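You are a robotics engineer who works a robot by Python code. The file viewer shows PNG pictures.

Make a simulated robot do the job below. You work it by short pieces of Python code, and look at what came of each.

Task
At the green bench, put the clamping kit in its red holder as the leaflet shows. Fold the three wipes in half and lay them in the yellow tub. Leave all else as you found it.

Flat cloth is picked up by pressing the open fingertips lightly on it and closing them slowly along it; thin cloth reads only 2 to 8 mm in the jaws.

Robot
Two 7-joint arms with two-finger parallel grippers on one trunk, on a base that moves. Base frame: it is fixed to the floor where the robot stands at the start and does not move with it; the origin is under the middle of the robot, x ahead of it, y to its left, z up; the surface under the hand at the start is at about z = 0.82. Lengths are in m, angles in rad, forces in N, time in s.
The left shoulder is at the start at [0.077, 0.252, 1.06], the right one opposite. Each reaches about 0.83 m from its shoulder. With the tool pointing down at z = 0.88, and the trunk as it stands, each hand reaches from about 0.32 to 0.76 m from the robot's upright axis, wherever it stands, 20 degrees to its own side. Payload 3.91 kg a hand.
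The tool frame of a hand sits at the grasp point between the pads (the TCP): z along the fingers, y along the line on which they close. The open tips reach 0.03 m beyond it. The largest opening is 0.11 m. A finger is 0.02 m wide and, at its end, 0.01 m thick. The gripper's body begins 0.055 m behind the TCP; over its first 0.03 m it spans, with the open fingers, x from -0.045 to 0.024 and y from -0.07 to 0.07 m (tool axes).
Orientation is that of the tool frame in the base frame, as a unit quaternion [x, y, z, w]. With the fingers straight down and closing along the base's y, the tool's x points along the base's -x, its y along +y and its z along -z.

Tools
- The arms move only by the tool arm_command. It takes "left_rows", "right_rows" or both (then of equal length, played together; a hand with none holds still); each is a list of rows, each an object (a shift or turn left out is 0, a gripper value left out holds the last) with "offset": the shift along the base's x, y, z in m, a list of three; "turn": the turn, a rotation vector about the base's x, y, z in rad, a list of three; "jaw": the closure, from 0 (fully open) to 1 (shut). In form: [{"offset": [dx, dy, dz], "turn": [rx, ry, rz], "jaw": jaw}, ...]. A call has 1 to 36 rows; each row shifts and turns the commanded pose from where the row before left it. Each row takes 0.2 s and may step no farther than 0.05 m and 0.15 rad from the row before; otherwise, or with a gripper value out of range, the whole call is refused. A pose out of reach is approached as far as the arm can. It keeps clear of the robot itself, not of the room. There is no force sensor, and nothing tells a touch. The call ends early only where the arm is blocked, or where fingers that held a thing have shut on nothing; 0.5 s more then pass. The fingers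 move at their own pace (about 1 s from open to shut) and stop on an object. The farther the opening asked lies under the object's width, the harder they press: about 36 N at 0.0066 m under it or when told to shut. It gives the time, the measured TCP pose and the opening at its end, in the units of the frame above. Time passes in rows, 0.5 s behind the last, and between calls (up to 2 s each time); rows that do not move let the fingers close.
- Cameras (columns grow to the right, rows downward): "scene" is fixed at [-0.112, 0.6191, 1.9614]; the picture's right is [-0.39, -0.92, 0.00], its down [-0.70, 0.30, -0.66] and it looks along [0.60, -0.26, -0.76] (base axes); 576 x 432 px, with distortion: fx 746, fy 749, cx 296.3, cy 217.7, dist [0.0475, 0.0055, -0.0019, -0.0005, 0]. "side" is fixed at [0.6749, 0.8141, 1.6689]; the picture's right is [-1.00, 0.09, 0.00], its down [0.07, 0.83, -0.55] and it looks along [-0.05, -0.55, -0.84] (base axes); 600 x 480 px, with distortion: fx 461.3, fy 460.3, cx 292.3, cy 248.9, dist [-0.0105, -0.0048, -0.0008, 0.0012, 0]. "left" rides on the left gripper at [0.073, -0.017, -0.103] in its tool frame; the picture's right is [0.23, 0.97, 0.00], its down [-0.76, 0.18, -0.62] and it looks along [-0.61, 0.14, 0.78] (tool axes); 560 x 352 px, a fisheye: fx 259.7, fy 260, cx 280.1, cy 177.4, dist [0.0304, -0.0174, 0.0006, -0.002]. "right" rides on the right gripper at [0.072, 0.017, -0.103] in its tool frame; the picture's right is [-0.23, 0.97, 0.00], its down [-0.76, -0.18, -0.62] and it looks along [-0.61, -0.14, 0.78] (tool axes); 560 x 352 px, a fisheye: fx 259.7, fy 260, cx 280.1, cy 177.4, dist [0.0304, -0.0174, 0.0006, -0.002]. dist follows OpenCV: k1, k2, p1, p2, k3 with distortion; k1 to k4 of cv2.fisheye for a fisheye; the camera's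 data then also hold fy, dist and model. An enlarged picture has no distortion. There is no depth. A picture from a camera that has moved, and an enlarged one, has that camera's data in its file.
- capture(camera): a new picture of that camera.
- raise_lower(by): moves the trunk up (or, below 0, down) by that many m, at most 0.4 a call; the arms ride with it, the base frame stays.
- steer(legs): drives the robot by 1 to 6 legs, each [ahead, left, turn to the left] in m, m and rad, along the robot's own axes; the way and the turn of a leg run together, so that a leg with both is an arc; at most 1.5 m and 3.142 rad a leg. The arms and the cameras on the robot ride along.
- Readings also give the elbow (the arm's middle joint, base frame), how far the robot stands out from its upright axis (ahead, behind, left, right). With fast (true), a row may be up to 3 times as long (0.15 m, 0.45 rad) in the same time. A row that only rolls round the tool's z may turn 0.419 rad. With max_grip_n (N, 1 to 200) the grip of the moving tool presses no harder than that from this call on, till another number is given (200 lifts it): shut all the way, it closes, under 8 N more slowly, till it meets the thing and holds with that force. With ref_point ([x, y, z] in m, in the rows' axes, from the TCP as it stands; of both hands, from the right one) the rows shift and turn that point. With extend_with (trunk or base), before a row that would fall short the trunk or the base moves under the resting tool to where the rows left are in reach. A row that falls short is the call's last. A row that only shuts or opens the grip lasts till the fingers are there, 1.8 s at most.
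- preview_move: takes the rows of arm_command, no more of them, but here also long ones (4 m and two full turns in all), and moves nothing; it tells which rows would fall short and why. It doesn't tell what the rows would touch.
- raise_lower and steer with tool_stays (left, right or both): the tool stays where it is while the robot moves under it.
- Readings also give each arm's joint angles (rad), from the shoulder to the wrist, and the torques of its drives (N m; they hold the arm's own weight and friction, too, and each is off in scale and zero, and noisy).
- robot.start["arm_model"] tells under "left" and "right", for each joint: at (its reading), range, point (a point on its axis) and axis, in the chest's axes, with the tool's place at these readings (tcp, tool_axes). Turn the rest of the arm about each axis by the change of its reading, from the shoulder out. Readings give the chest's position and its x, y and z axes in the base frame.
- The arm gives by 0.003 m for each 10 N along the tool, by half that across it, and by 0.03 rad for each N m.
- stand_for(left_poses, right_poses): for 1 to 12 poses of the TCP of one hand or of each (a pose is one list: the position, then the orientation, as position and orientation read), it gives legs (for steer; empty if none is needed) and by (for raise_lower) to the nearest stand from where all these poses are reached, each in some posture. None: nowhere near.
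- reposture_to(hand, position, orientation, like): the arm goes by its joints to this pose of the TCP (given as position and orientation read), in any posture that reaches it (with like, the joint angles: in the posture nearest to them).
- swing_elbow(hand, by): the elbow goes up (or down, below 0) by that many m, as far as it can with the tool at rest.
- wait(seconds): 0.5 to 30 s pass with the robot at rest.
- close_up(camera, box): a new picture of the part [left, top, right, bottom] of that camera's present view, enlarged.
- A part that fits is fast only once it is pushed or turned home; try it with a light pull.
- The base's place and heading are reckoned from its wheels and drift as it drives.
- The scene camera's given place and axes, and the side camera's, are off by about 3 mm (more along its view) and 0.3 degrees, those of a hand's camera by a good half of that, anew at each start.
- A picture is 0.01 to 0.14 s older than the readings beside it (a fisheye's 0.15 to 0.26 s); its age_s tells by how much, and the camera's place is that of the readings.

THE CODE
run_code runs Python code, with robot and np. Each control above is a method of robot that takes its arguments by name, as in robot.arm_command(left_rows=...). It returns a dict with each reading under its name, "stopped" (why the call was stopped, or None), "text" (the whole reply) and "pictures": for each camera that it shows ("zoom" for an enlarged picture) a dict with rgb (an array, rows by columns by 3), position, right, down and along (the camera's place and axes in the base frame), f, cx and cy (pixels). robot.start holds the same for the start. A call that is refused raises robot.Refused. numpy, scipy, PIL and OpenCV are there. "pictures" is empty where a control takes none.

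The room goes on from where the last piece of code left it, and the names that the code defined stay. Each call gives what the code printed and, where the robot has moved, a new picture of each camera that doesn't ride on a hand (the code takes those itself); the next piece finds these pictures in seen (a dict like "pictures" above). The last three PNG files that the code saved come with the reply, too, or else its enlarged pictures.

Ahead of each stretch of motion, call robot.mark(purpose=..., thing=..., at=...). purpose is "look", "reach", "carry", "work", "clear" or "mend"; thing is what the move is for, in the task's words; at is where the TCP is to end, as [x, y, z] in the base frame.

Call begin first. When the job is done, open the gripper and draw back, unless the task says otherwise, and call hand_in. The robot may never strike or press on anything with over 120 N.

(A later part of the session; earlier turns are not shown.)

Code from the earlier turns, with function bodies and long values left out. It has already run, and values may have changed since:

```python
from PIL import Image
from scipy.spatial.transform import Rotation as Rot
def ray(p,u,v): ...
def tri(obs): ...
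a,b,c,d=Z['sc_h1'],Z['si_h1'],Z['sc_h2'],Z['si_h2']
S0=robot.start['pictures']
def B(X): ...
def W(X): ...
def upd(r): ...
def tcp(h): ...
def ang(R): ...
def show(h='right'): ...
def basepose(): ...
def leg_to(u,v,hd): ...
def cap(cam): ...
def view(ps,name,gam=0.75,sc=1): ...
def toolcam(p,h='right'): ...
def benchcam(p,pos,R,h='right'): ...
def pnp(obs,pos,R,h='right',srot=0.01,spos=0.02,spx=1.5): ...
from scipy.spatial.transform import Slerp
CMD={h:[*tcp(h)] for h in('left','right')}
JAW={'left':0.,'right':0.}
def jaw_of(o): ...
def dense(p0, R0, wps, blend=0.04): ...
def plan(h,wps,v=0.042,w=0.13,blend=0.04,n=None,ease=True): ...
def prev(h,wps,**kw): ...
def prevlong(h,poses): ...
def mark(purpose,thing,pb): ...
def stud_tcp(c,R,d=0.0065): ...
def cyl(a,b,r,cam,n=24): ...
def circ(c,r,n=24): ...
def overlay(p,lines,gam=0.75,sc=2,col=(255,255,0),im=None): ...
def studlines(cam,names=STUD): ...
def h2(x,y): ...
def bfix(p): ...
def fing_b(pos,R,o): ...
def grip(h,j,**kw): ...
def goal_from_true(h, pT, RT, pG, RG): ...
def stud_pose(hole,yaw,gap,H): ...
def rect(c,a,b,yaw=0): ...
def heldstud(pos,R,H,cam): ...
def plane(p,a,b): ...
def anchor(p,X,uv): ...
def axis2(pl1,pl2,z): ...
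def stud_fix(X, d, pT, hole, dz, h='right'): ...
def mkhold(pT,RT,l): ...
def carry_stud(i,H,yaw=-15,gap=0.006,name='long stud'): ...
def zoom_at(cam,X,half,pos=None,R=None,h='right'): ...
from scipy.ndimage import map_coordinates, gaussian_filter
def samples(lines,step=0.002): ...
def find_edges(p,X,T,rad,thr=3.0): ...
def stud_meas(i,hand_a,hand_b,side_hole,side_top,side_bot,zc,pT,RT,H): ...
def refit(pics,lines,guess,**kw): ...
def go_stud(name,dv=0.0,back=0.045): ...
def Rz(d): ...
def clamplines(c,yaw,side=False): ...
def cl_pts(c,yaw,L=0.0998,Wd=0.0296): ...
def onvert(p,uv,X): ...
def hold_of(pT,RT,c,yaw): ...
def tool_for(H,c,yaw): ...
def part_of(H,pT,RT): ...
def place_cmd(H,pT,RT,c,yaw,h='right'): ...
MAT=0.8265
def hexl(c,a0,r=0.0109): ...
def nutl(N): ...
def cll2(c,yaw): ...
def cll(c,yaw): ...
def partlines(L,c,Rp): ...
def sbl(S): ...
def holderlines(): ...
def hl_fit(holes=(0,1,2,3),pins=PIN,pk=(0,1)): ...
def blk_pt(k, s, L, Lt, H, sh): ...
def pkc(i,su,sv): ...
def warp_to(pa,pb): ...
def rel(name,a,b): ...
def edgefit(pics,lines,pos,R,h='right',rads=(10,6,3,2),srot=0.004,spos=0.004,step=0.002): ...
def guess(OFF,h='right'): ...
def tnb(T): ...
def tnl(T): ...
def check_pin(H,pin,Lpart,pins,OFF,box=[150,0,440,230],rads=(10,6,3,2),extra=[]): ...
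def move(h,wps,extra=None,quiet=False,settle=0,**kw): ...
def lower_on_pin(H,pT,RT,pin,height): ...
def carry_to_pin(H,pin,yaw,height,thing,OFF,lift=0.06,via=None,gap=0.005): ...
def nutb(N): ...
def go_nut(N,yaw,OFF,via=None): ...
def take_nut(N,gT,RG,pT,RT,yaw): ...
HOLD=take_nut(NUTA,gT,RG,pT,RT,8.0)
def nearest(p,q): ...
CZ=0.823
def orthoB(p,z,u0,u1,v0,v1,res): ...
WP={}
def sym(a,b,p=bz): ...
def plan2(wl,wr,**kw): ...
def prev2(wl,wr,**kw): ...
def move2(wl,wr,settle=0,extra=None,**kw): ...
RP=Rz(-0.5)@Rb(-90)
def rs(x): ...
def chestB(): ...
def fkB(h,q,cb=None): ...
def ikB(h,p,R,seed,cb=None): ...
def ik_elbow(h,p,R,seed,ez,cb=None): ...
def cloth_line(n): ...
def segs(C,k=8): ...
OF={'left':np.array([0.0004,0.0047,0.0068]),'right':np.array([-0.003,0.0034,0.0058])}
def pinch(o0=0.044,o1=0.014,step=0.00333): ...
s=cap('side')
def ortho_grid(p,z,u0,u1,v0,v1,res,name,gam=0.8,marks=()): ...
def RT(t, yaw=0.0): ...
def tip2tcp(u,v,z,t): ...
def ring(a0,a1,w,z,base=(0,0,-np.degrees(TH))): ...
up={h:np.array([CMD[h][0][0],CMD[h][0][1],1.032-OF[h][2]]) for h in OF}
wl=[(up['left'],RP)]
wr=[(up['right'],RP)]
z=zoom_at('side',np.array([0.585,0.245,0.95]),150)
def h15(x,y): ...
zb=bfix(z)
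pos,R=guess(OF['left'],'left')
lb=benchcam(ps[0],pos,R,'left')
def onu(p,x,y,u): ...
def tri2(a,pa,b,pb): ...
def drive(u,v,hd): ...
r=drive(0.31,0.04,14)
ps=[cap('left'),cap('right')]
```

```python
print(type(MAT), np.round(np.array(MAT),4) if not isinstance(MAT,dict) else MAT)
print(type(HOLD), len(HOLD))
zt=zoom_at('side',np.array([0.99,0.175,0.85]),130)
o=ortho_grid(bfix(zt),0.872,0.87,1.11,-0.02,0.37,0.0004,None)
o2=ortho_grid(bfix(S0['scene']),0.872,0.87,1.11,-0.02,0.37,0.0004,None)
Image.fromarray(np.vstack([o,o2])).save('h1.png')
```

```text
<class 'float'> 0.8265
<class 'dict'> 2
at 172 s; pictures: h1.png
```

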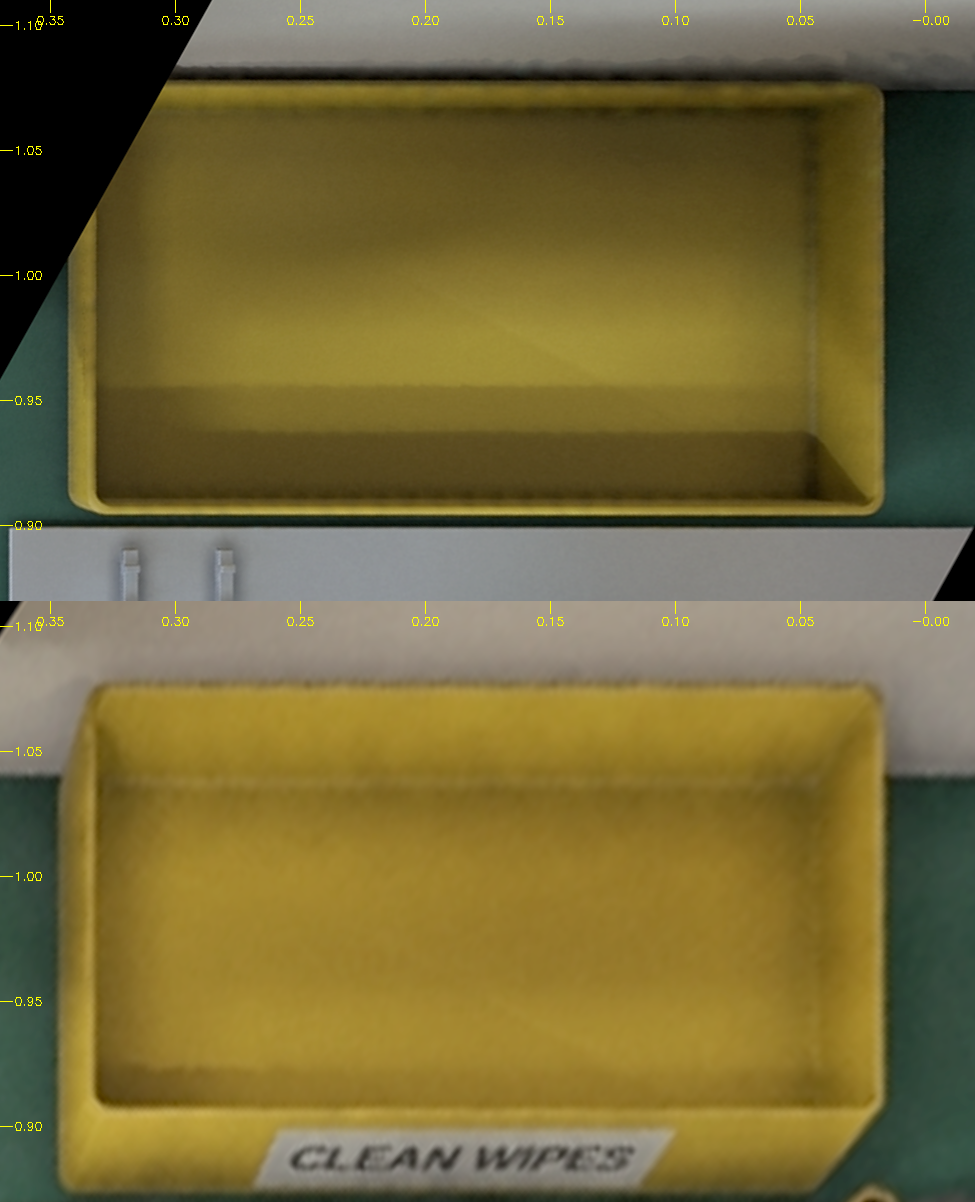

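```python
def rect(u0,u1,v0,v1,z): 
    P=np.array([[u0,v0,z],[u1,v0,z],[u1,v1,z],[u0,v1,z],[u0,v0,z]]); return [P[i:i+2] for i in range(4)]
sb=bfix(seen['side']) if 'side' in seen else None
s_clean=bfix(s)   # picture taken while pinching: mat is free
o=ortho_grid(s_clean,0.8265,0.70,0.92,-0.08,0.39,0.0004,None)
g=o.astype(float).mean(2)
def edge1(prof,c0,w=12):
    d=np.abs(np.gradient(gaussian_filter(prof,1.5))); i=np.arange(c0-w,c0+w); ww=d[i]**3; return (i*ww).sum()/ww.sum()
for v in(0.33,0.2,0.1,-0.03):
    x=int((0.39-v)/0.0004); pr_=g[:,x-15:x+15].mean(1); print(v,[round(0.92-0.0004*edge1(pr_,int((0.92-u)/0.0004),9),4) for u in(0.726,0.896)])
for u in(0.74,0.8,0.88):
    y=int((0.92-u)/0.0004); pr_=g[y-15:y+15].mean(0); print(u,[round(0.39-0.0004*edge1(pr_,int((0.39-v)/0.0004)),4) for v in(-0.05,0.36)])
```

```text
0.33 [np.float64(0.7266), np.float64(0.8967)]
0.2 [np.float64(0.7265), np.float64(0.8969)]
0.1 [np.float64(0.7264), np.float64(0.8968)]
-0.03 [np.float64(0.7259), np.float64(0.8963)]
0.74 [np.float64(-0.0502), np.float64(0.3605)]
0.8 [np.float64(-0.0498), np.float64(0.3603)]
0.88 [np.float64(-0.0501), np.float64(0.3603)]
at 172 s; pictures: none, as the robot has not moved
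```

```python
MATL=rect(0.7264,0.8967,-0.05,0.3603,0.8265)
TUBL=rect(0.9042,1.077,0.0165,0.335,0.872)
def fit_hand(h,lines,off=None,rads=(14,10,6,3,2),name=None,spos=0.008,srot=0.006):
    p=cap(h); pos,R=guess(OF[h] if off is None else off,h)
    pos,R=edgefit([p],lines,pos,R,h=h,rads=rads,spos=spos,srot=srot)
    o=pos-tcp(h)[0]; print(h,'true',np.round(pos,4),'OFF',np.round(o*1000,1),'ang',np.round(ang(R),2))
    return pos,R,o,overlay(benchcam(p,pos,R,h),lines,sc=2)
Lo=segs(WP['orange']['C'])
a=fit_hand('left',MATL+TUBL[:3]+Lo); b=fit_hand('right',MATL+TUBL[:1]+Lo)
Image.fromarray(np.vstack([a[3],b[3]])).save('h2.png')
```

```text
Traceback (most recent call last):
  File "code141", line 9, in <module>
    a=fit_hand('left',MATL+TUBL[:3]+Lo); b=fit_hand('right',MATL+TUBL[:1]+Lo)
  File "code141", line 5, in fit_hand
    pos,R=edgefit([p],lines,pos,R,h=h,rads=rads,spos=spos,srot=srot)
          ~~~~~~~^^^^^^^^^^^^^^^^^^^^^^^^^^^^^^^^^^^^^^^^^^^^^^^^^^^
  File "code99", line 2, in edgefit
    X,T=samples(lines,step); x=np.zeros(6)
        ~~~~~~~^^^^^^^^^^^^
  File "code44", line 9, in samples
    return np.array(X),np.array(T)
           ~~~~~~~~^^^
ValueError: setting an array element with a sequence. The requested array has an inhomogeneous shape after 1 dimensions. The detected shape was (1392,) + inhomogeneous part.
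at 172 s; pictures: none, as the robot has not moved
```

```python
def wlines(n):
    C=WP[n]['C']; C=np.c_[C[:,:2],np.full(len(C),CZ)]; return segs(C)
Lo=wlines('orange')
a=fit_hand('left',MATL+TUBL[:3]+Lo); b=fit_hand('right',MATL+TUBL[:1]+Lo)
Image.fromarray(np.vstack([a[3],b[3]])).save('h2.png')
```

```text
edgefit d [ 1.8  -3.72 -1.76] rot [-0.11 -0.2  -0.08] n 855 inl 721 med 0.21
left true [0.7127 0.189  1.0308] OFF [2.2 1.  5. ] ang [-95.1  -0.    0.1]
edgefit d [ 1.56 -2.34 -1.94] rot [-0.11 -0.22  0.15] n 647 inl 590 med 0.2
right true [ 0.693  -0.0081  1.0291] OFF [-1.4  1.1  3.9] ang [-95.   -0.    0.2]
at 172 s; pictures: h2.png
```

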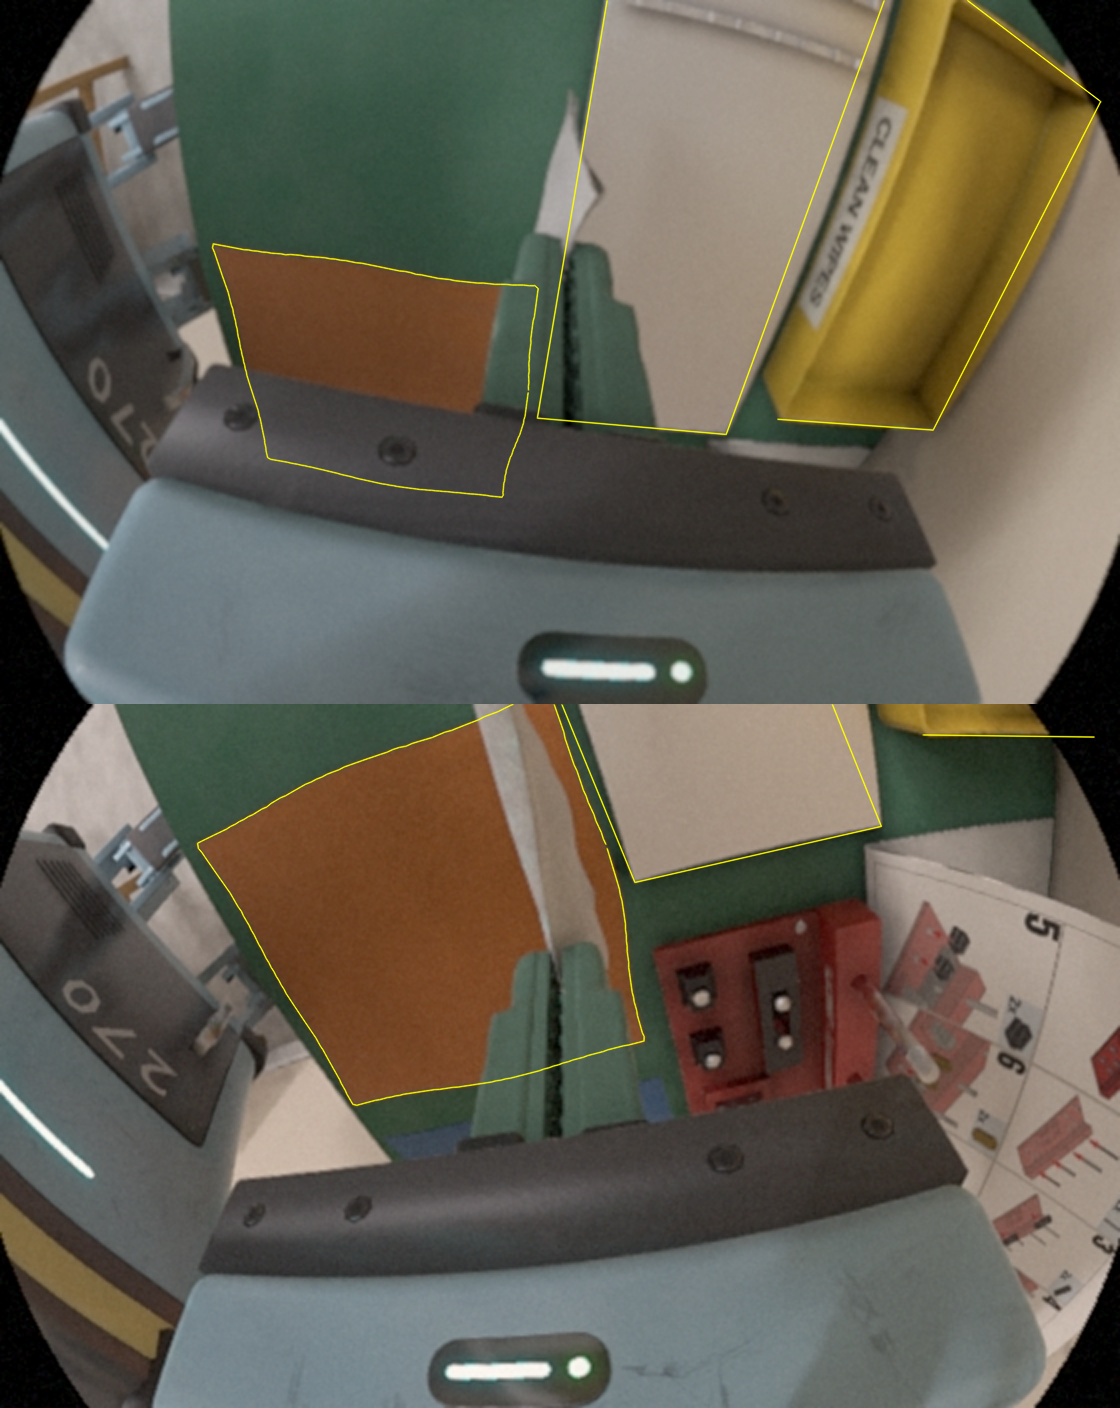

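```python
OF={'left':a[2].copy(),'right':b[2].copy()}
def lay_wps(h,v,pts,jaws=None):
    return [(tip2tcp(u,v,z,t)-OF[h],RT(t))+((jaws[i],) if jaws else ()) for i,(u,z,t) in enumerate(pts)]
VL,VR=0.270,0.072
pts=[(0.87,1.02,14),(1.01,1.012,30),(1.044,0.965,35)]
wl=lay_wps('left',VL,pts); wr=lay_wps('right',VR,pts)
rest=[(1.038,0.938,34),(1.010,0.900,29),(0.975,0.865,22),(0.948,0.841,15)]
ok=prev2(wl+lay_wps('left',VL,rest),wr+lay_wps('right',VR,rest),v=0.028,blend=0.06)
a_,b_,_,_=plan2(wl,wr,v=0.028,blend=0.06)
pl_=CMD['left'][0]+np.cumsum([B(r['offset']) for r in a_],0)+OF['left']; pr_=CMD['right'][0]+np.cumsum([B(r['offset']) for r in b_],0)+OF['right']
print(np.round(np.linalg.norm(pl_-pr_,axis=1),4))
```

```text
21 rows: every row is in reach
[0.1982 0.1986 0.1991 0.1997 0.2002 0.2004 0.2    0.1994 0.1988 0.1982 0.1981 0.198  0.198  0.198  0.198  0.198 ]
at 172 s; pictures: scene, side
```

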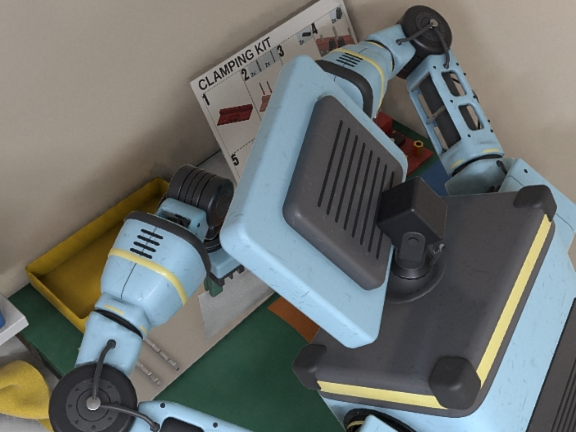

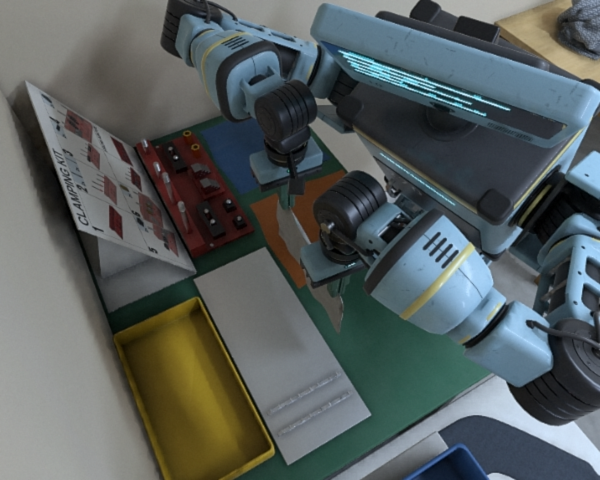

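```python
def rigid(wl,endR=None,**kw):
    # left follows wl; right keeps its pose relative to the left (blending to endR at the end)
    a,ea=plan('left',wl,**kw); p,R=CMD['left']; q,Rq=CMD['right']
    rel0=R.T@(q-p); Rr0=Rot.from_matrix(R.T@Rq)
    if endR is None: rel1,Rr1=rel0,Rr0
    else: rel1=ea[1].T@(endR[0]-ea[0]); Rr1=Rot.from_matrix(ea[1].T@endR[1])
    sl=Slerp([0,1],Rot.concatenate([Rr0,Rr1])); b=[]; p=p.copy()
    for k,r in enumerate(a):
        p=p+B(r['offset']); R=Rot.from_rotvec(B(r['turn'])).as_matrix()@R; s=(k+1)/len(a)
        qn=p+R@(rel0+(rel1-rel0)*s); Rn=R@sl([s])[0].as_matrix()
        row={'offset':[float(x) for x in W(qn-q)],'turn':[float(x) for x in W(Rot.from_matrix(Rn@Rq.T).as_rotvec())]}
        if 'jaw' in r: row['jaw']=r['jaw']
        b.append(row); q,Rq=qn,Rn
    return a,b,ea,(q,Rq,ea[2])
def run2(a,b,ea,eb,settle=0):
    t=robot.preview_move(left_rows=a[:36],right_rows=b[:36])['text']
    if 'every row' not in t: print(t); return False
    z=[{'offset':[0.,0.,0.]}]*settle; a=a+z; b=b+z
    for i in range(0,len(a),36):
        r=upd(robot.arm_command(left_rows=a[i:i+36],right_rows=b[i:i+36]))
        if r.get('stopped') or 'short' in r['text']:
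            print(r['text'])
            for h in('left','right'): CMD[h]=[*tcp(h)]
            raise RuntimeError('move ended early')
    for h,e in(('left',ea),('right',eb)):
        CMD[h]=[e[0],e[1]]; JAW[h]=e[2]; show(h); print('   vs cmd mm',np.round((tcp(h)[0]-e[0])*1000,1))
    return True
mark('carry','grey wipe',tip2tcp(0.948,VL,0.841,15))
run2(*rigid(wl,endR=wr[-1],v=0.028,blend=0.06),settle=1)
ps=[cap('left'),cap('right')]; view(ps,'i1.png',0.7,1.5)
z=zoom_at('side',np.array([0.99,0.175,0.90]),150); view([z],'i2.png',0.8,1.5)
```

```text
left t=176.5 tcp [1.0249 0.2682 0.9847] yaw/tilt/roll [-90.4  -0.3  34.9] open 0.002 elbow [0.64 0.4  1.1 ] q [ 2.26  0.14 -1.53  0.92  1.3  -1.18 -0.99]
   vs cmd mm [ 0.3 -0.8  0.2]
right t=176.5 tcp [1.0292 0.0711 0.986 ] yaw/tilt/roll [-90.4  -0.2  34.9] open 0.002 elbow [ 0.77 -0.19  1.14] q [ 2.42  0.35 -1.79  1.28 -1.85  1.3  -0.34]
   vs cmd mm [1.  0.1 0.3]
at 177 s; pictures: scene, side, i1.png, i2.png
```

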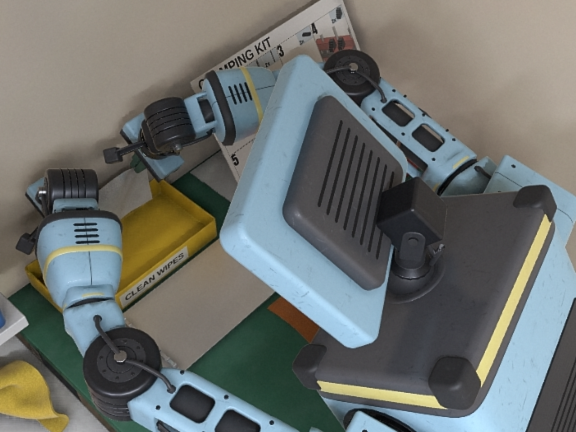

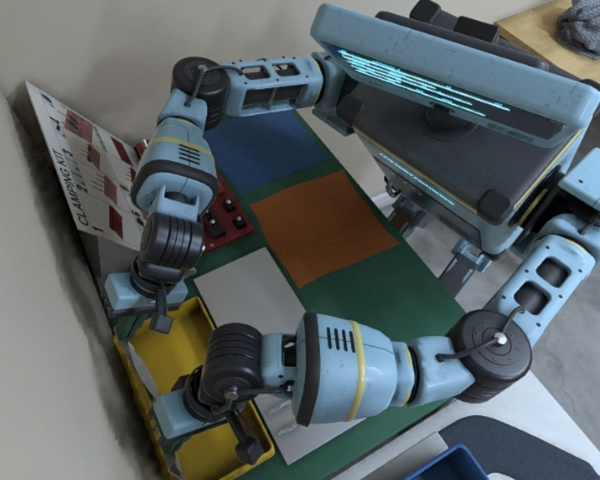

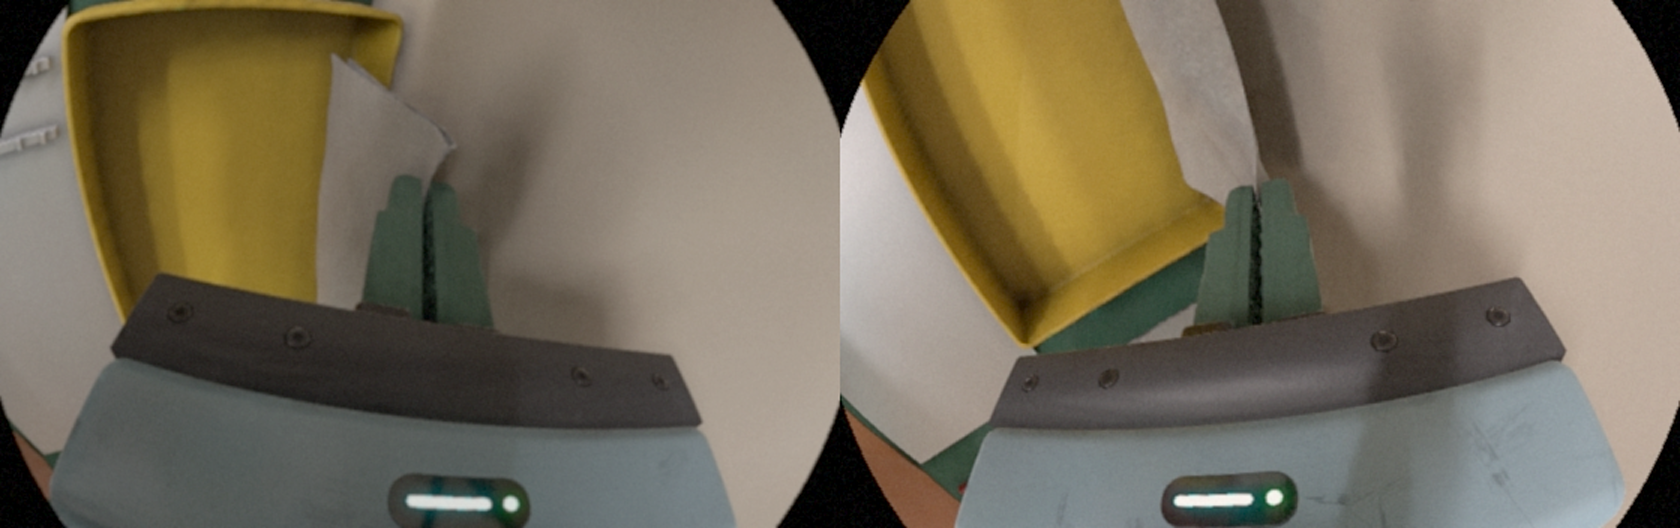

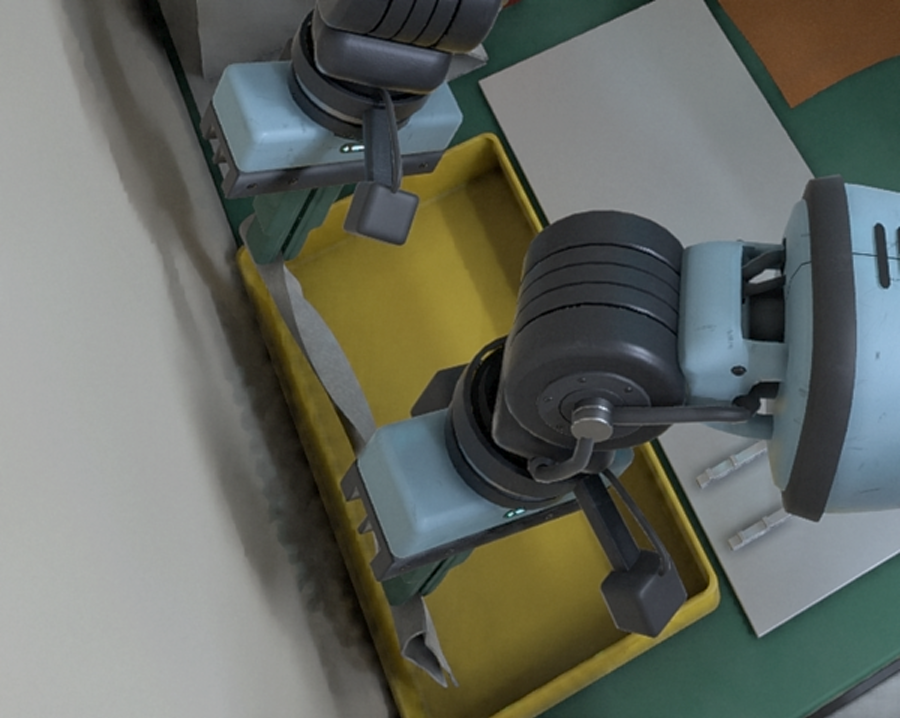

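```python
TUBI=rect(0.9075,1.0735,0.020,0.3315,0.872)
a=fit_hand('left',[TUBL[3],TUBL[2],TUBI[2],TUBI[3],MATL[1]],rads=(8,5,3,2)); b=fit_hand('right',[TUBL[3],TUBL[0],TUBI[3],MATL[1],MATL[0]],rads=(8,5,3,2))
Image.fromarray(np.vstack([a[3],b[3]])).save('j1.png')
zb=bfix(z); lb=benchcam(ps[0],a[0],a[1],'left')
print(tri([(zb,*h15(457,686)),(lb,*h15(332,54))]), tri([(zb,*h15(445,687)),(lb,*h15(349,58))]))
```

```text
edgefit d [-2.29 -0.98  3.72] rot [-0.02  0.2  -0.01] n 363 inl 224 med 0.42
left true [1.0248 0.2682 0.9935] OFF [-0.1 -0.   8.8] ang [-89.9  -0.3  34.7]
edgefit d [-0.49  6.8   2.98] rot [-0.05  0.08  0.08] n 365 inl 223 med 0.31
right true [1.0273 0.0789 0.9928] OFF [-1.9  7.9  6.8] ang [-89.7  -0.2  34.8]
(array([1.0502, 0.303 , 0.8498]), [2.78, 2.78]) (array([1.0539, 0.3038, 0.8656]), [2.49, 2.49])
at 177 s; pictures: j1.png
```

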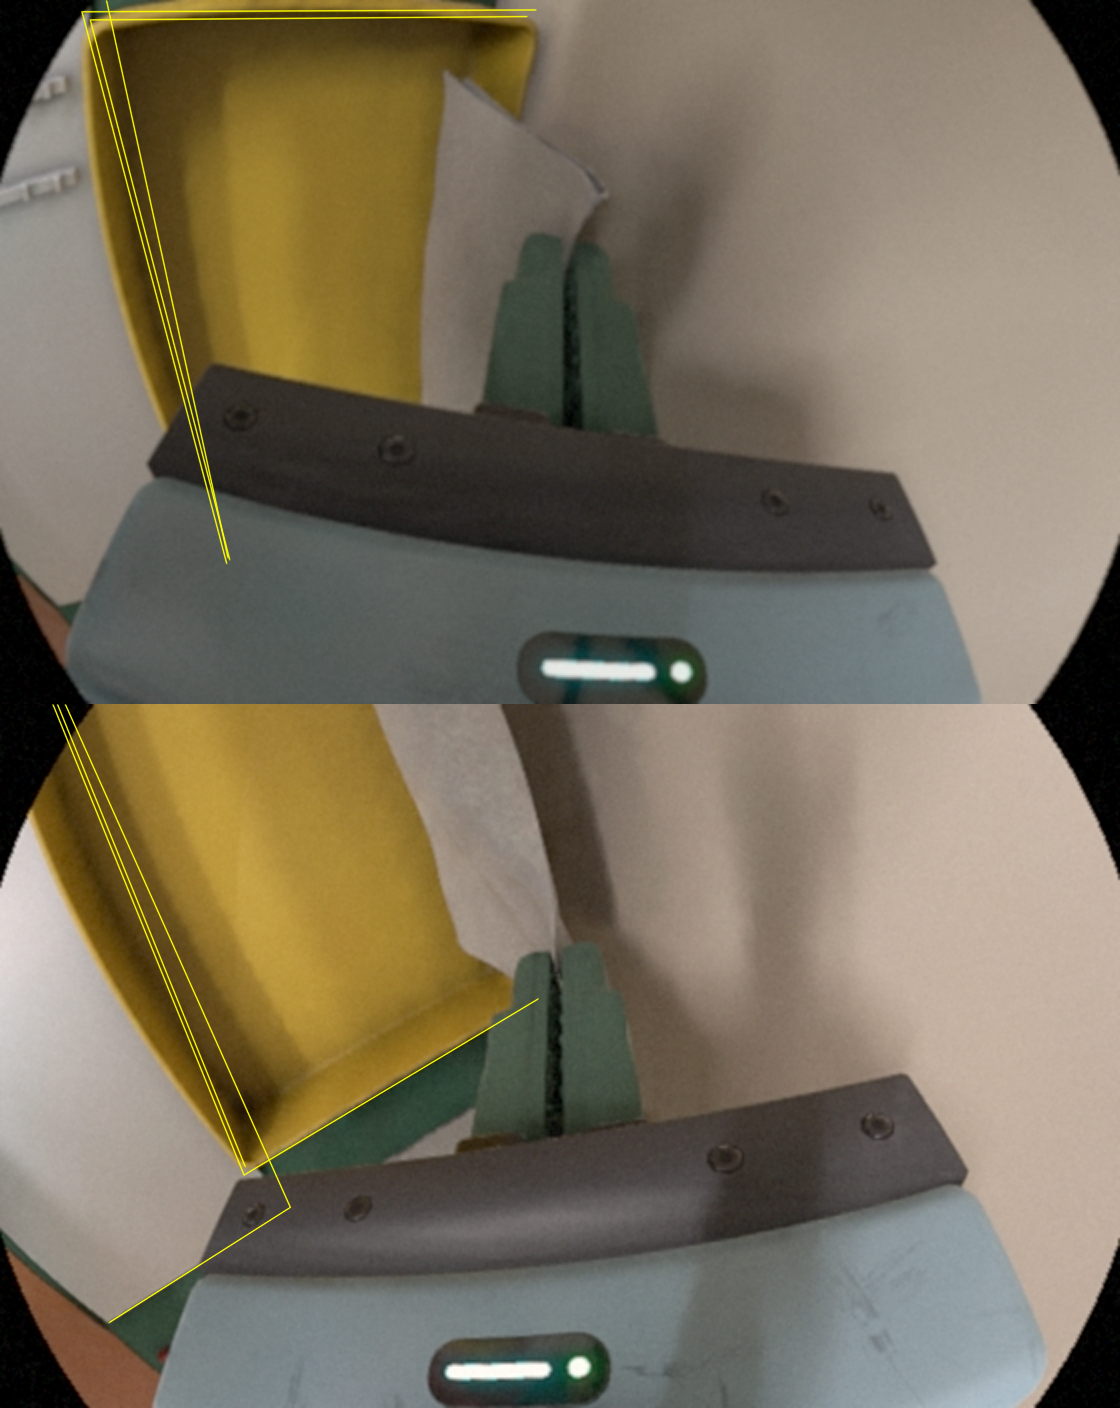

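```python
def finger_lines(pos,R,op=0.002):
    L=[]
    for s_ in(1,-1):
        y0=s_*op/2; y1=s_*(op/2+0.01)
        P=np.array([[0.01,y0,-0.04],[0.01,y0,0.03],[0.01,y1,0.03],[-0.01,y1,0.03],[-0.01,y0,0.03],[0.01,y0,0.03]])
        L.append(pos+P@R.T)
    return L
ims=[]
for h,f in(('left',a),('right',b)):
    pos,R=guess(OF[h],h); zz=bfix(zoom_at('side',pos+0.02*R[:,2],30))
    im=overlay(zz,finger_lines(pos,R),sc=1.3,gam=0.6); im=overlay(zz,finger_lines(f[0],f[1]),sc=1.3,im=im,col=(255,0,255)); ims.append(im)
hh=min(i.shape[0] for i in ims); Image.fromarray(np.hstack([i[:hh] for i in ims])).save('j2.png')
```

```text
at 177 s; pictures: j2.png
```

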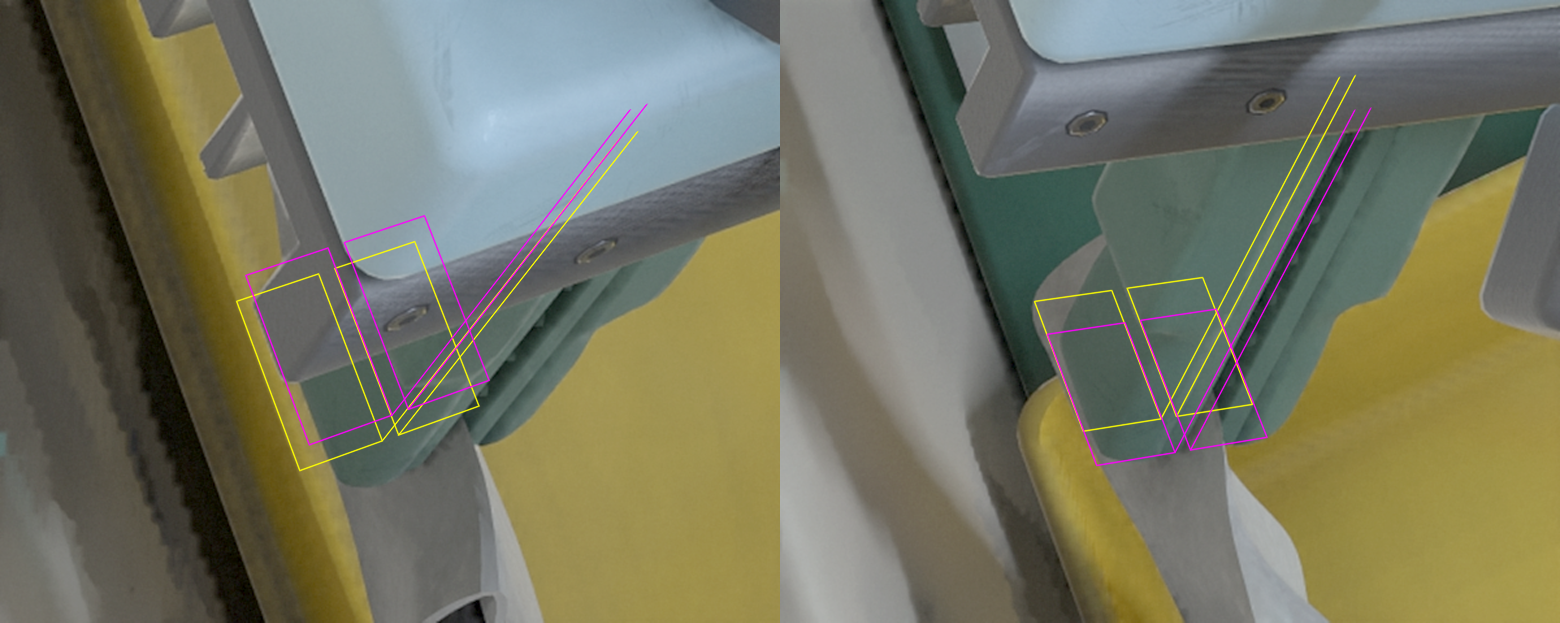

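```python
OF={'left':np.array([-0.002,0.0045,0.006]),'right':np.array([-0.0019,0.007,0.006])}
VL,VR=0.272,0.075
rest=[(1.047,0.946,35),(1.030,0.920,32),(1.003,0.890,26),(0.972,0.863,18),(0.945,0.845,10)]
wl=lay_wps('left',VL,rest); wr=lay_wps('right',VR,rest)
mark('carry','grey wipe',tip2tcp(0.945,VL,0.845,10))
run2(*rigid(wl,endR=wr[-1],v=0.016,blend=0.03),settle=1)
ps=[cap('left'),cap('right')]; view(ps,'k1.png',0.7,1.5)
z=zoom_at('side',np.array([0.99,0.175,0.86]),140); view([z],'k2.png',0.8,1.5)
```

```text
left t=179.6 tcp [0.9424 0.267  0.8679] yaw/tilt/roll [-90.6   0.   10. ] open 0.002 elbow [0.64 0.41 1.06] q [ 2.12  0.18 -1.56  1.02  1.46 -1.42 -0.98]
   vs cmd mm [ 0.6 -0.5 -0.6]
right t=179.6 tcp [0.9425 0.0681 0.868 ] yaw/tilt/roll [-90.4  -0.2  10.2] open 0.002 elbow [ 0.77 -0.21  1.09] q [ 2.25  0.39 -1.78  1.38 -1.6   1.37 -0.32]
   vs cmd mm [ 0.8  0.1 -0.5]
at 180 s; pictures: scene, side, k1.png, k2.png
```

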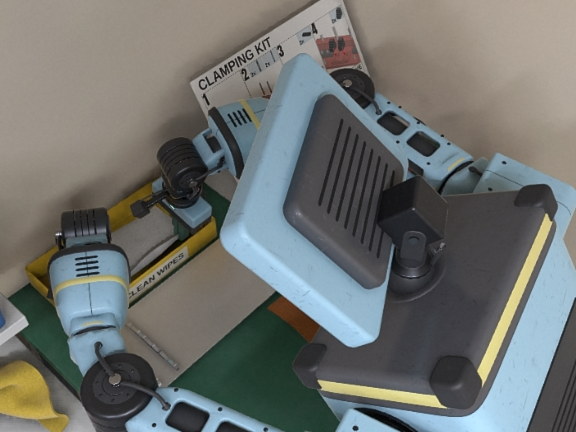

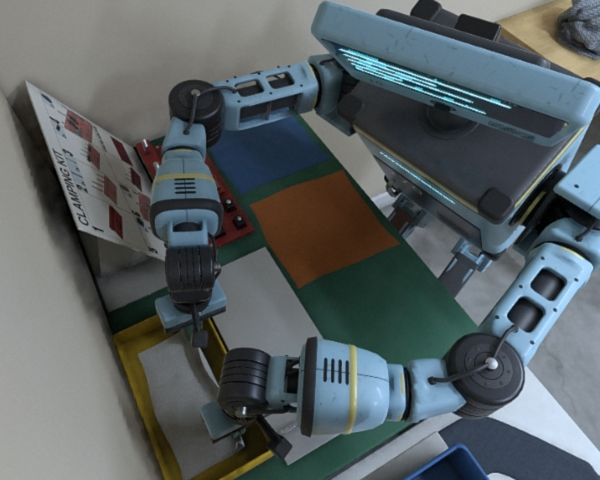

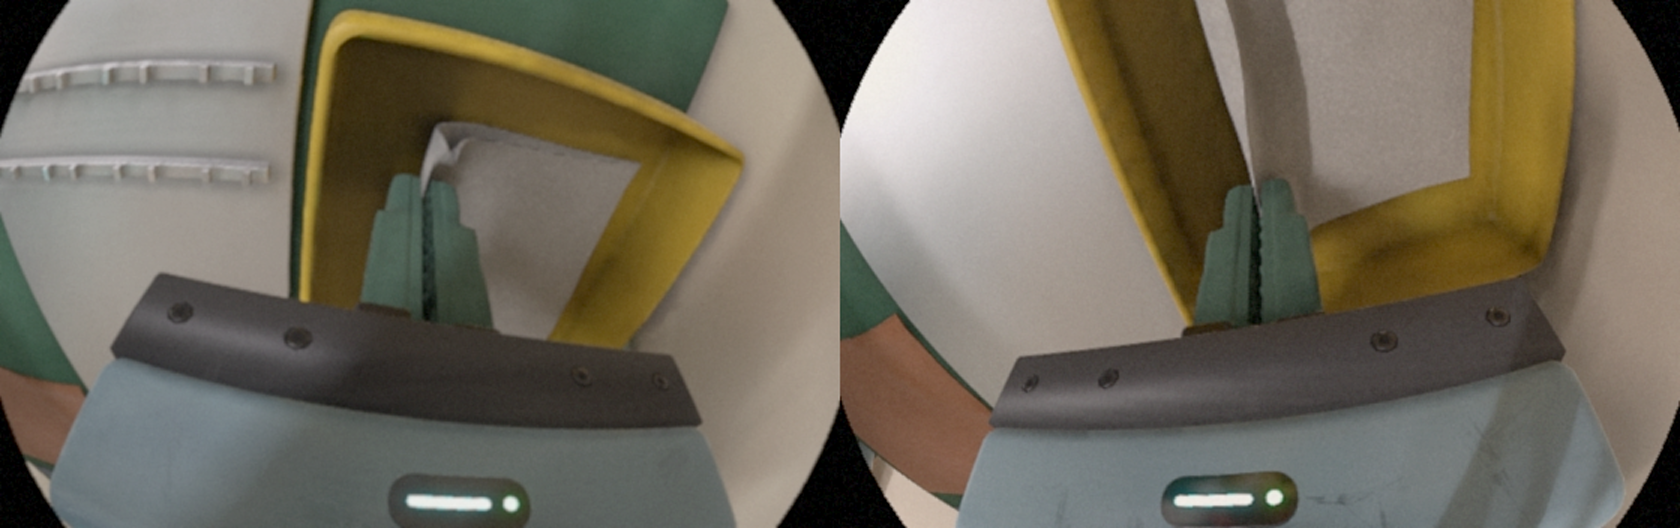

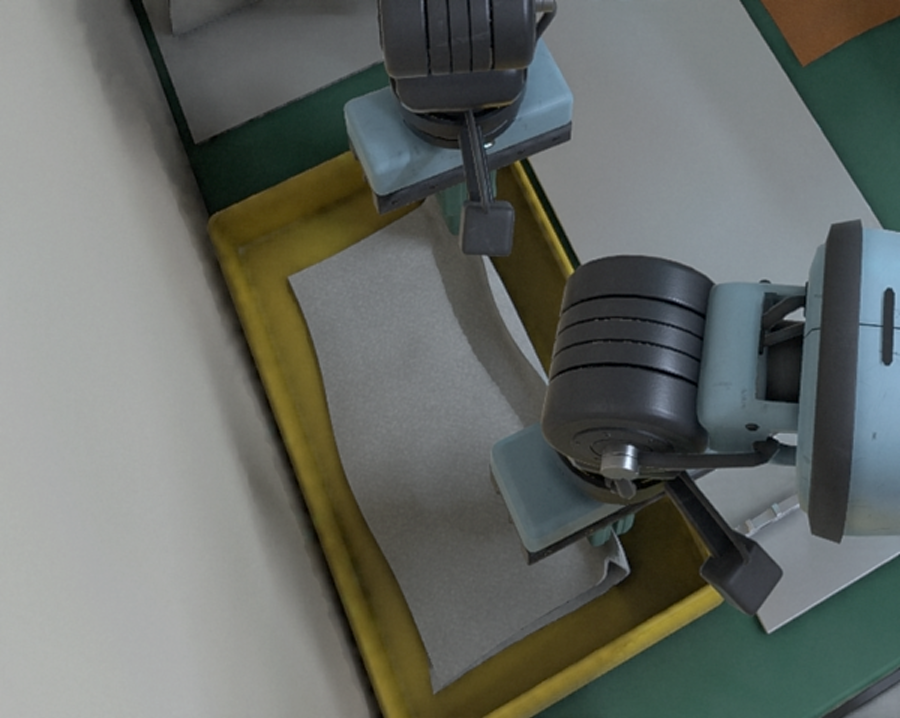

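```python
def dense_lines(L): return [np.linspace(l[0],l[-1],30) if len(l)==2 else l for l in L]
NEAR=dense_lines([TUBL[3],TUBI[3],TUBL[2],TUBI[2],MATL[1],MATL[2]])
a=fit_hand('left',NEAR,rads=(6,4,3,2)); b=fit_hand('right',dense_lines([TUBL[3],TUBI[3],TUBL[0],TUBL[1],MATL[1],MATL[0],MATL[3]]),rads=(6,4,3,2))
Image.fromarray(np.vstack([a[3],b[3]])).save('l1.png')
o=ortho_grid(bfix(z),0.830,0.87,1.11,-0.02,0.37,0.0004,'l2.png')
```

```text
edgefit d [ 2.03 -1.32 -3.13] rot [-0.03  0.14 -0.02] n 300 inl 215 med 0.36
left true [0.9424 0.2702 0.8708] OFF [0.  3.2 2.9] ang [-90.1   0.    9.9]
edgefit d [ 0.58 -1.38 -0.01] rot [0.12 0.03 0.15] n 428 inl 225 med 0.71
right true [0.9411 0.0737 0.874 ] OFF [-1.3  5.6  6. ] ang [-89.7  -0.3  10.1]
at 180 s; pictures: l1.png, l2.png
```

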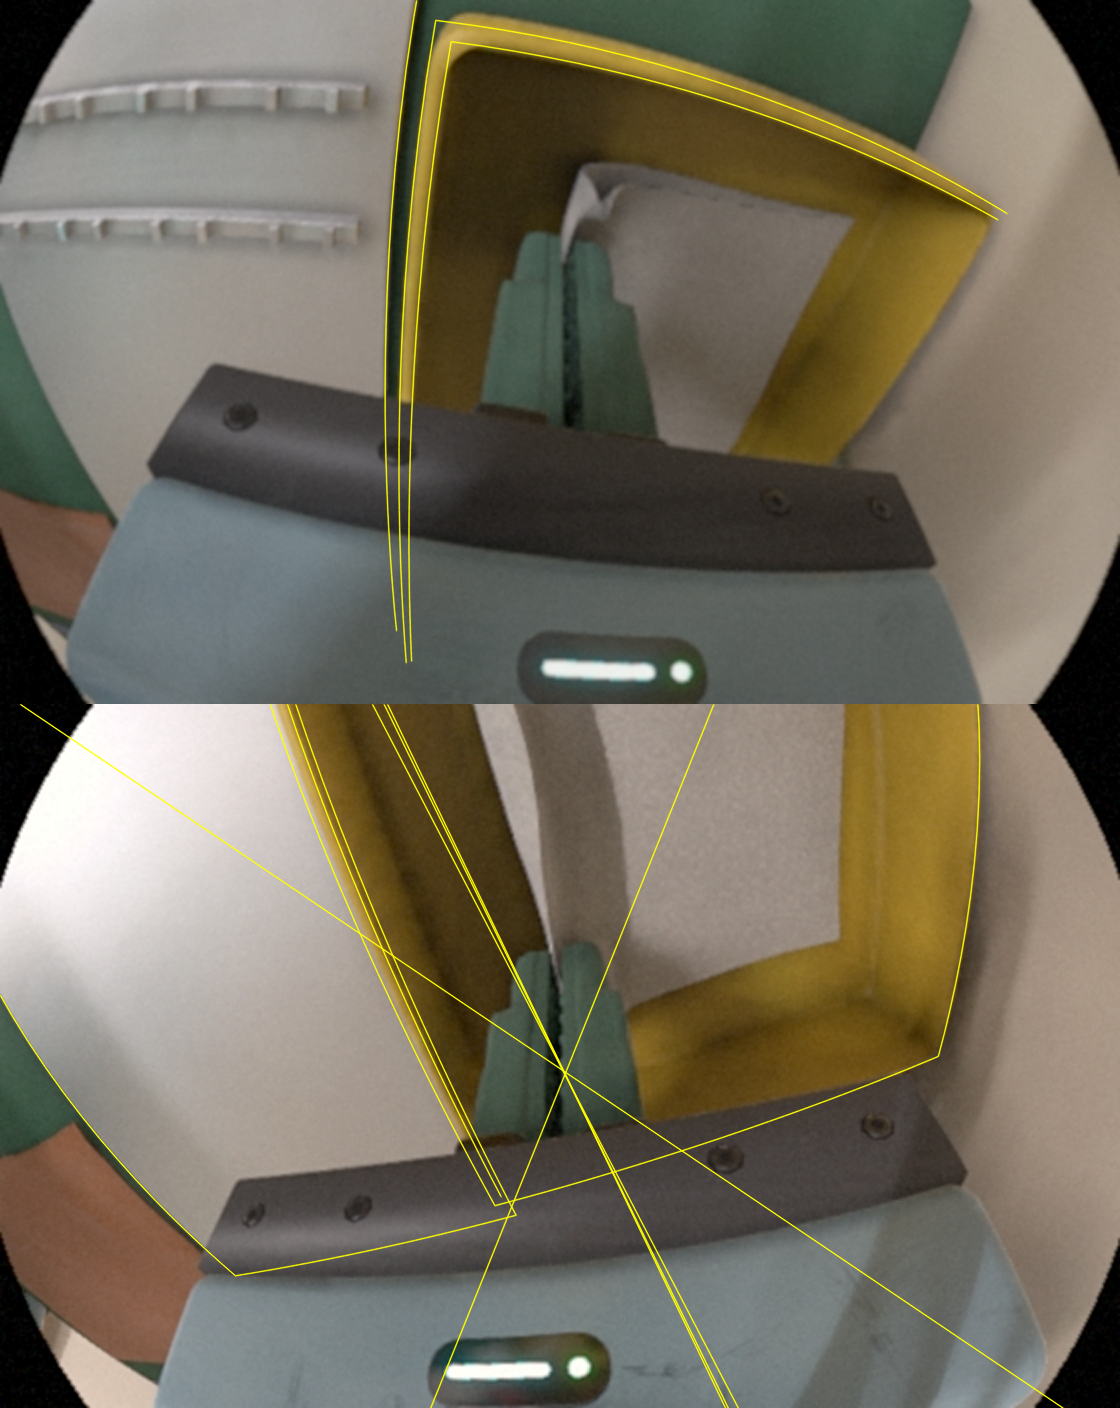

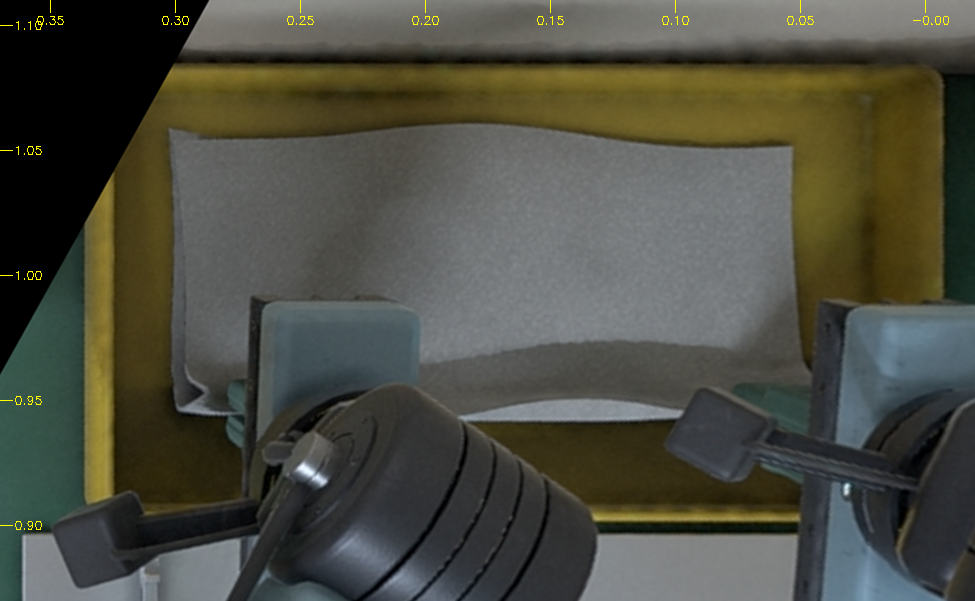

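```python
OF={'left':np.array([-0.0005,0.0035,0.004]),'right':np.array([-0.0013,0.006,0.006])}
VL,VR=0.2705,0.074
pts=[(0.937,0.839,10)]
a1,b1,ea,eb=rigid(lay_wps('left',VL,pts),endR=lay_wps('right',VR,pts)[-1],v=0.012)
run2(a1,b1,ea,eb)
mark('clear','grey wipe',tip2tcp(0.925,VL,0.93,10))
jo=jaw_of(0.015)
rows=[{'offset':[float(x) for x in W([0.003,0,0.002])],'jaw':jo},{'offset':[float(x) for x in W([0.0,0,0.002])]},{'offset':[float(x) for x in W([0.0,0,0.004])]}]
for h in OF: CMD[h][0]=CMD[h][0]+[0.003,0,0.008]; JAW[h]=jo
pts=[(0.938,0.885,10),(0.925,0.93,10)]
a2,b2,ea,eb=plan2(lay_wps('left',VL,pts),lay_wps('right',VR,pts),v=0.025)
run2(rows+a2,rows+b2,ea,eb,settle=1)
ps=[cap('left'),cap('right')]; view(ps,'m1.png',0.7,1.5)
z=zoom_at('side',np.array([0.99,0.175,0.86]),140); o=ortho_grid(bfix(z),0.830,0.87,1.11,-0.02,0.37,0.0004,'m2.png')
```

```text
left t=180.5 tcp [0.933  0.2665 0.8645] yaw/tilt/roll [-90.6   0.   10. ] open 0.002 elbow [0.63 0.42 1.06] q [ 2.11  0.22 -1.56  1.09  1.45 -1.42 -0.94]
   vs cmd mm [ 0.7 -0.5 -0. ]
right t=180.5 tcp [0.9339 0.0682 0.8626] yaw/tilt/roll [-90.4  -0.1  10.2] open 0.002 elbow [ 0.77 -0.21  1.09] q [ 2.24  0.4  -1.78  1.42 -1.61  1.37 -0.29]
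   vs cmd mm [0.8 0.2 0.1]
left t=182.9 tcp [0.9208 0.2661 0.9551] yaw/tilt/roll [-90.5   0.   10. ] open 0.0151 elbow [0.63 0.43 1.1 ] q [ 2.26  0.24 -1.53  1.13  1.55 -1.55 -0.92]
   vs cmd mm [ 0.5 -0.9 -0.4]
right t=182.9 tcp [0.9222 0.0683 0.9529] yaw/tilt/roll [-90.5  -0.2  10.2] open 0.0151 elbow [ 0.77 -0.22  1.14] q [ 2.4   0.41 -1.72  1.45 -1.49  1.5  -0.3 ]
   vs cmd mm [ 1.1  0.3 -0.6]
at 183 s; pictures: scene, side, m1.png, m2.png
```

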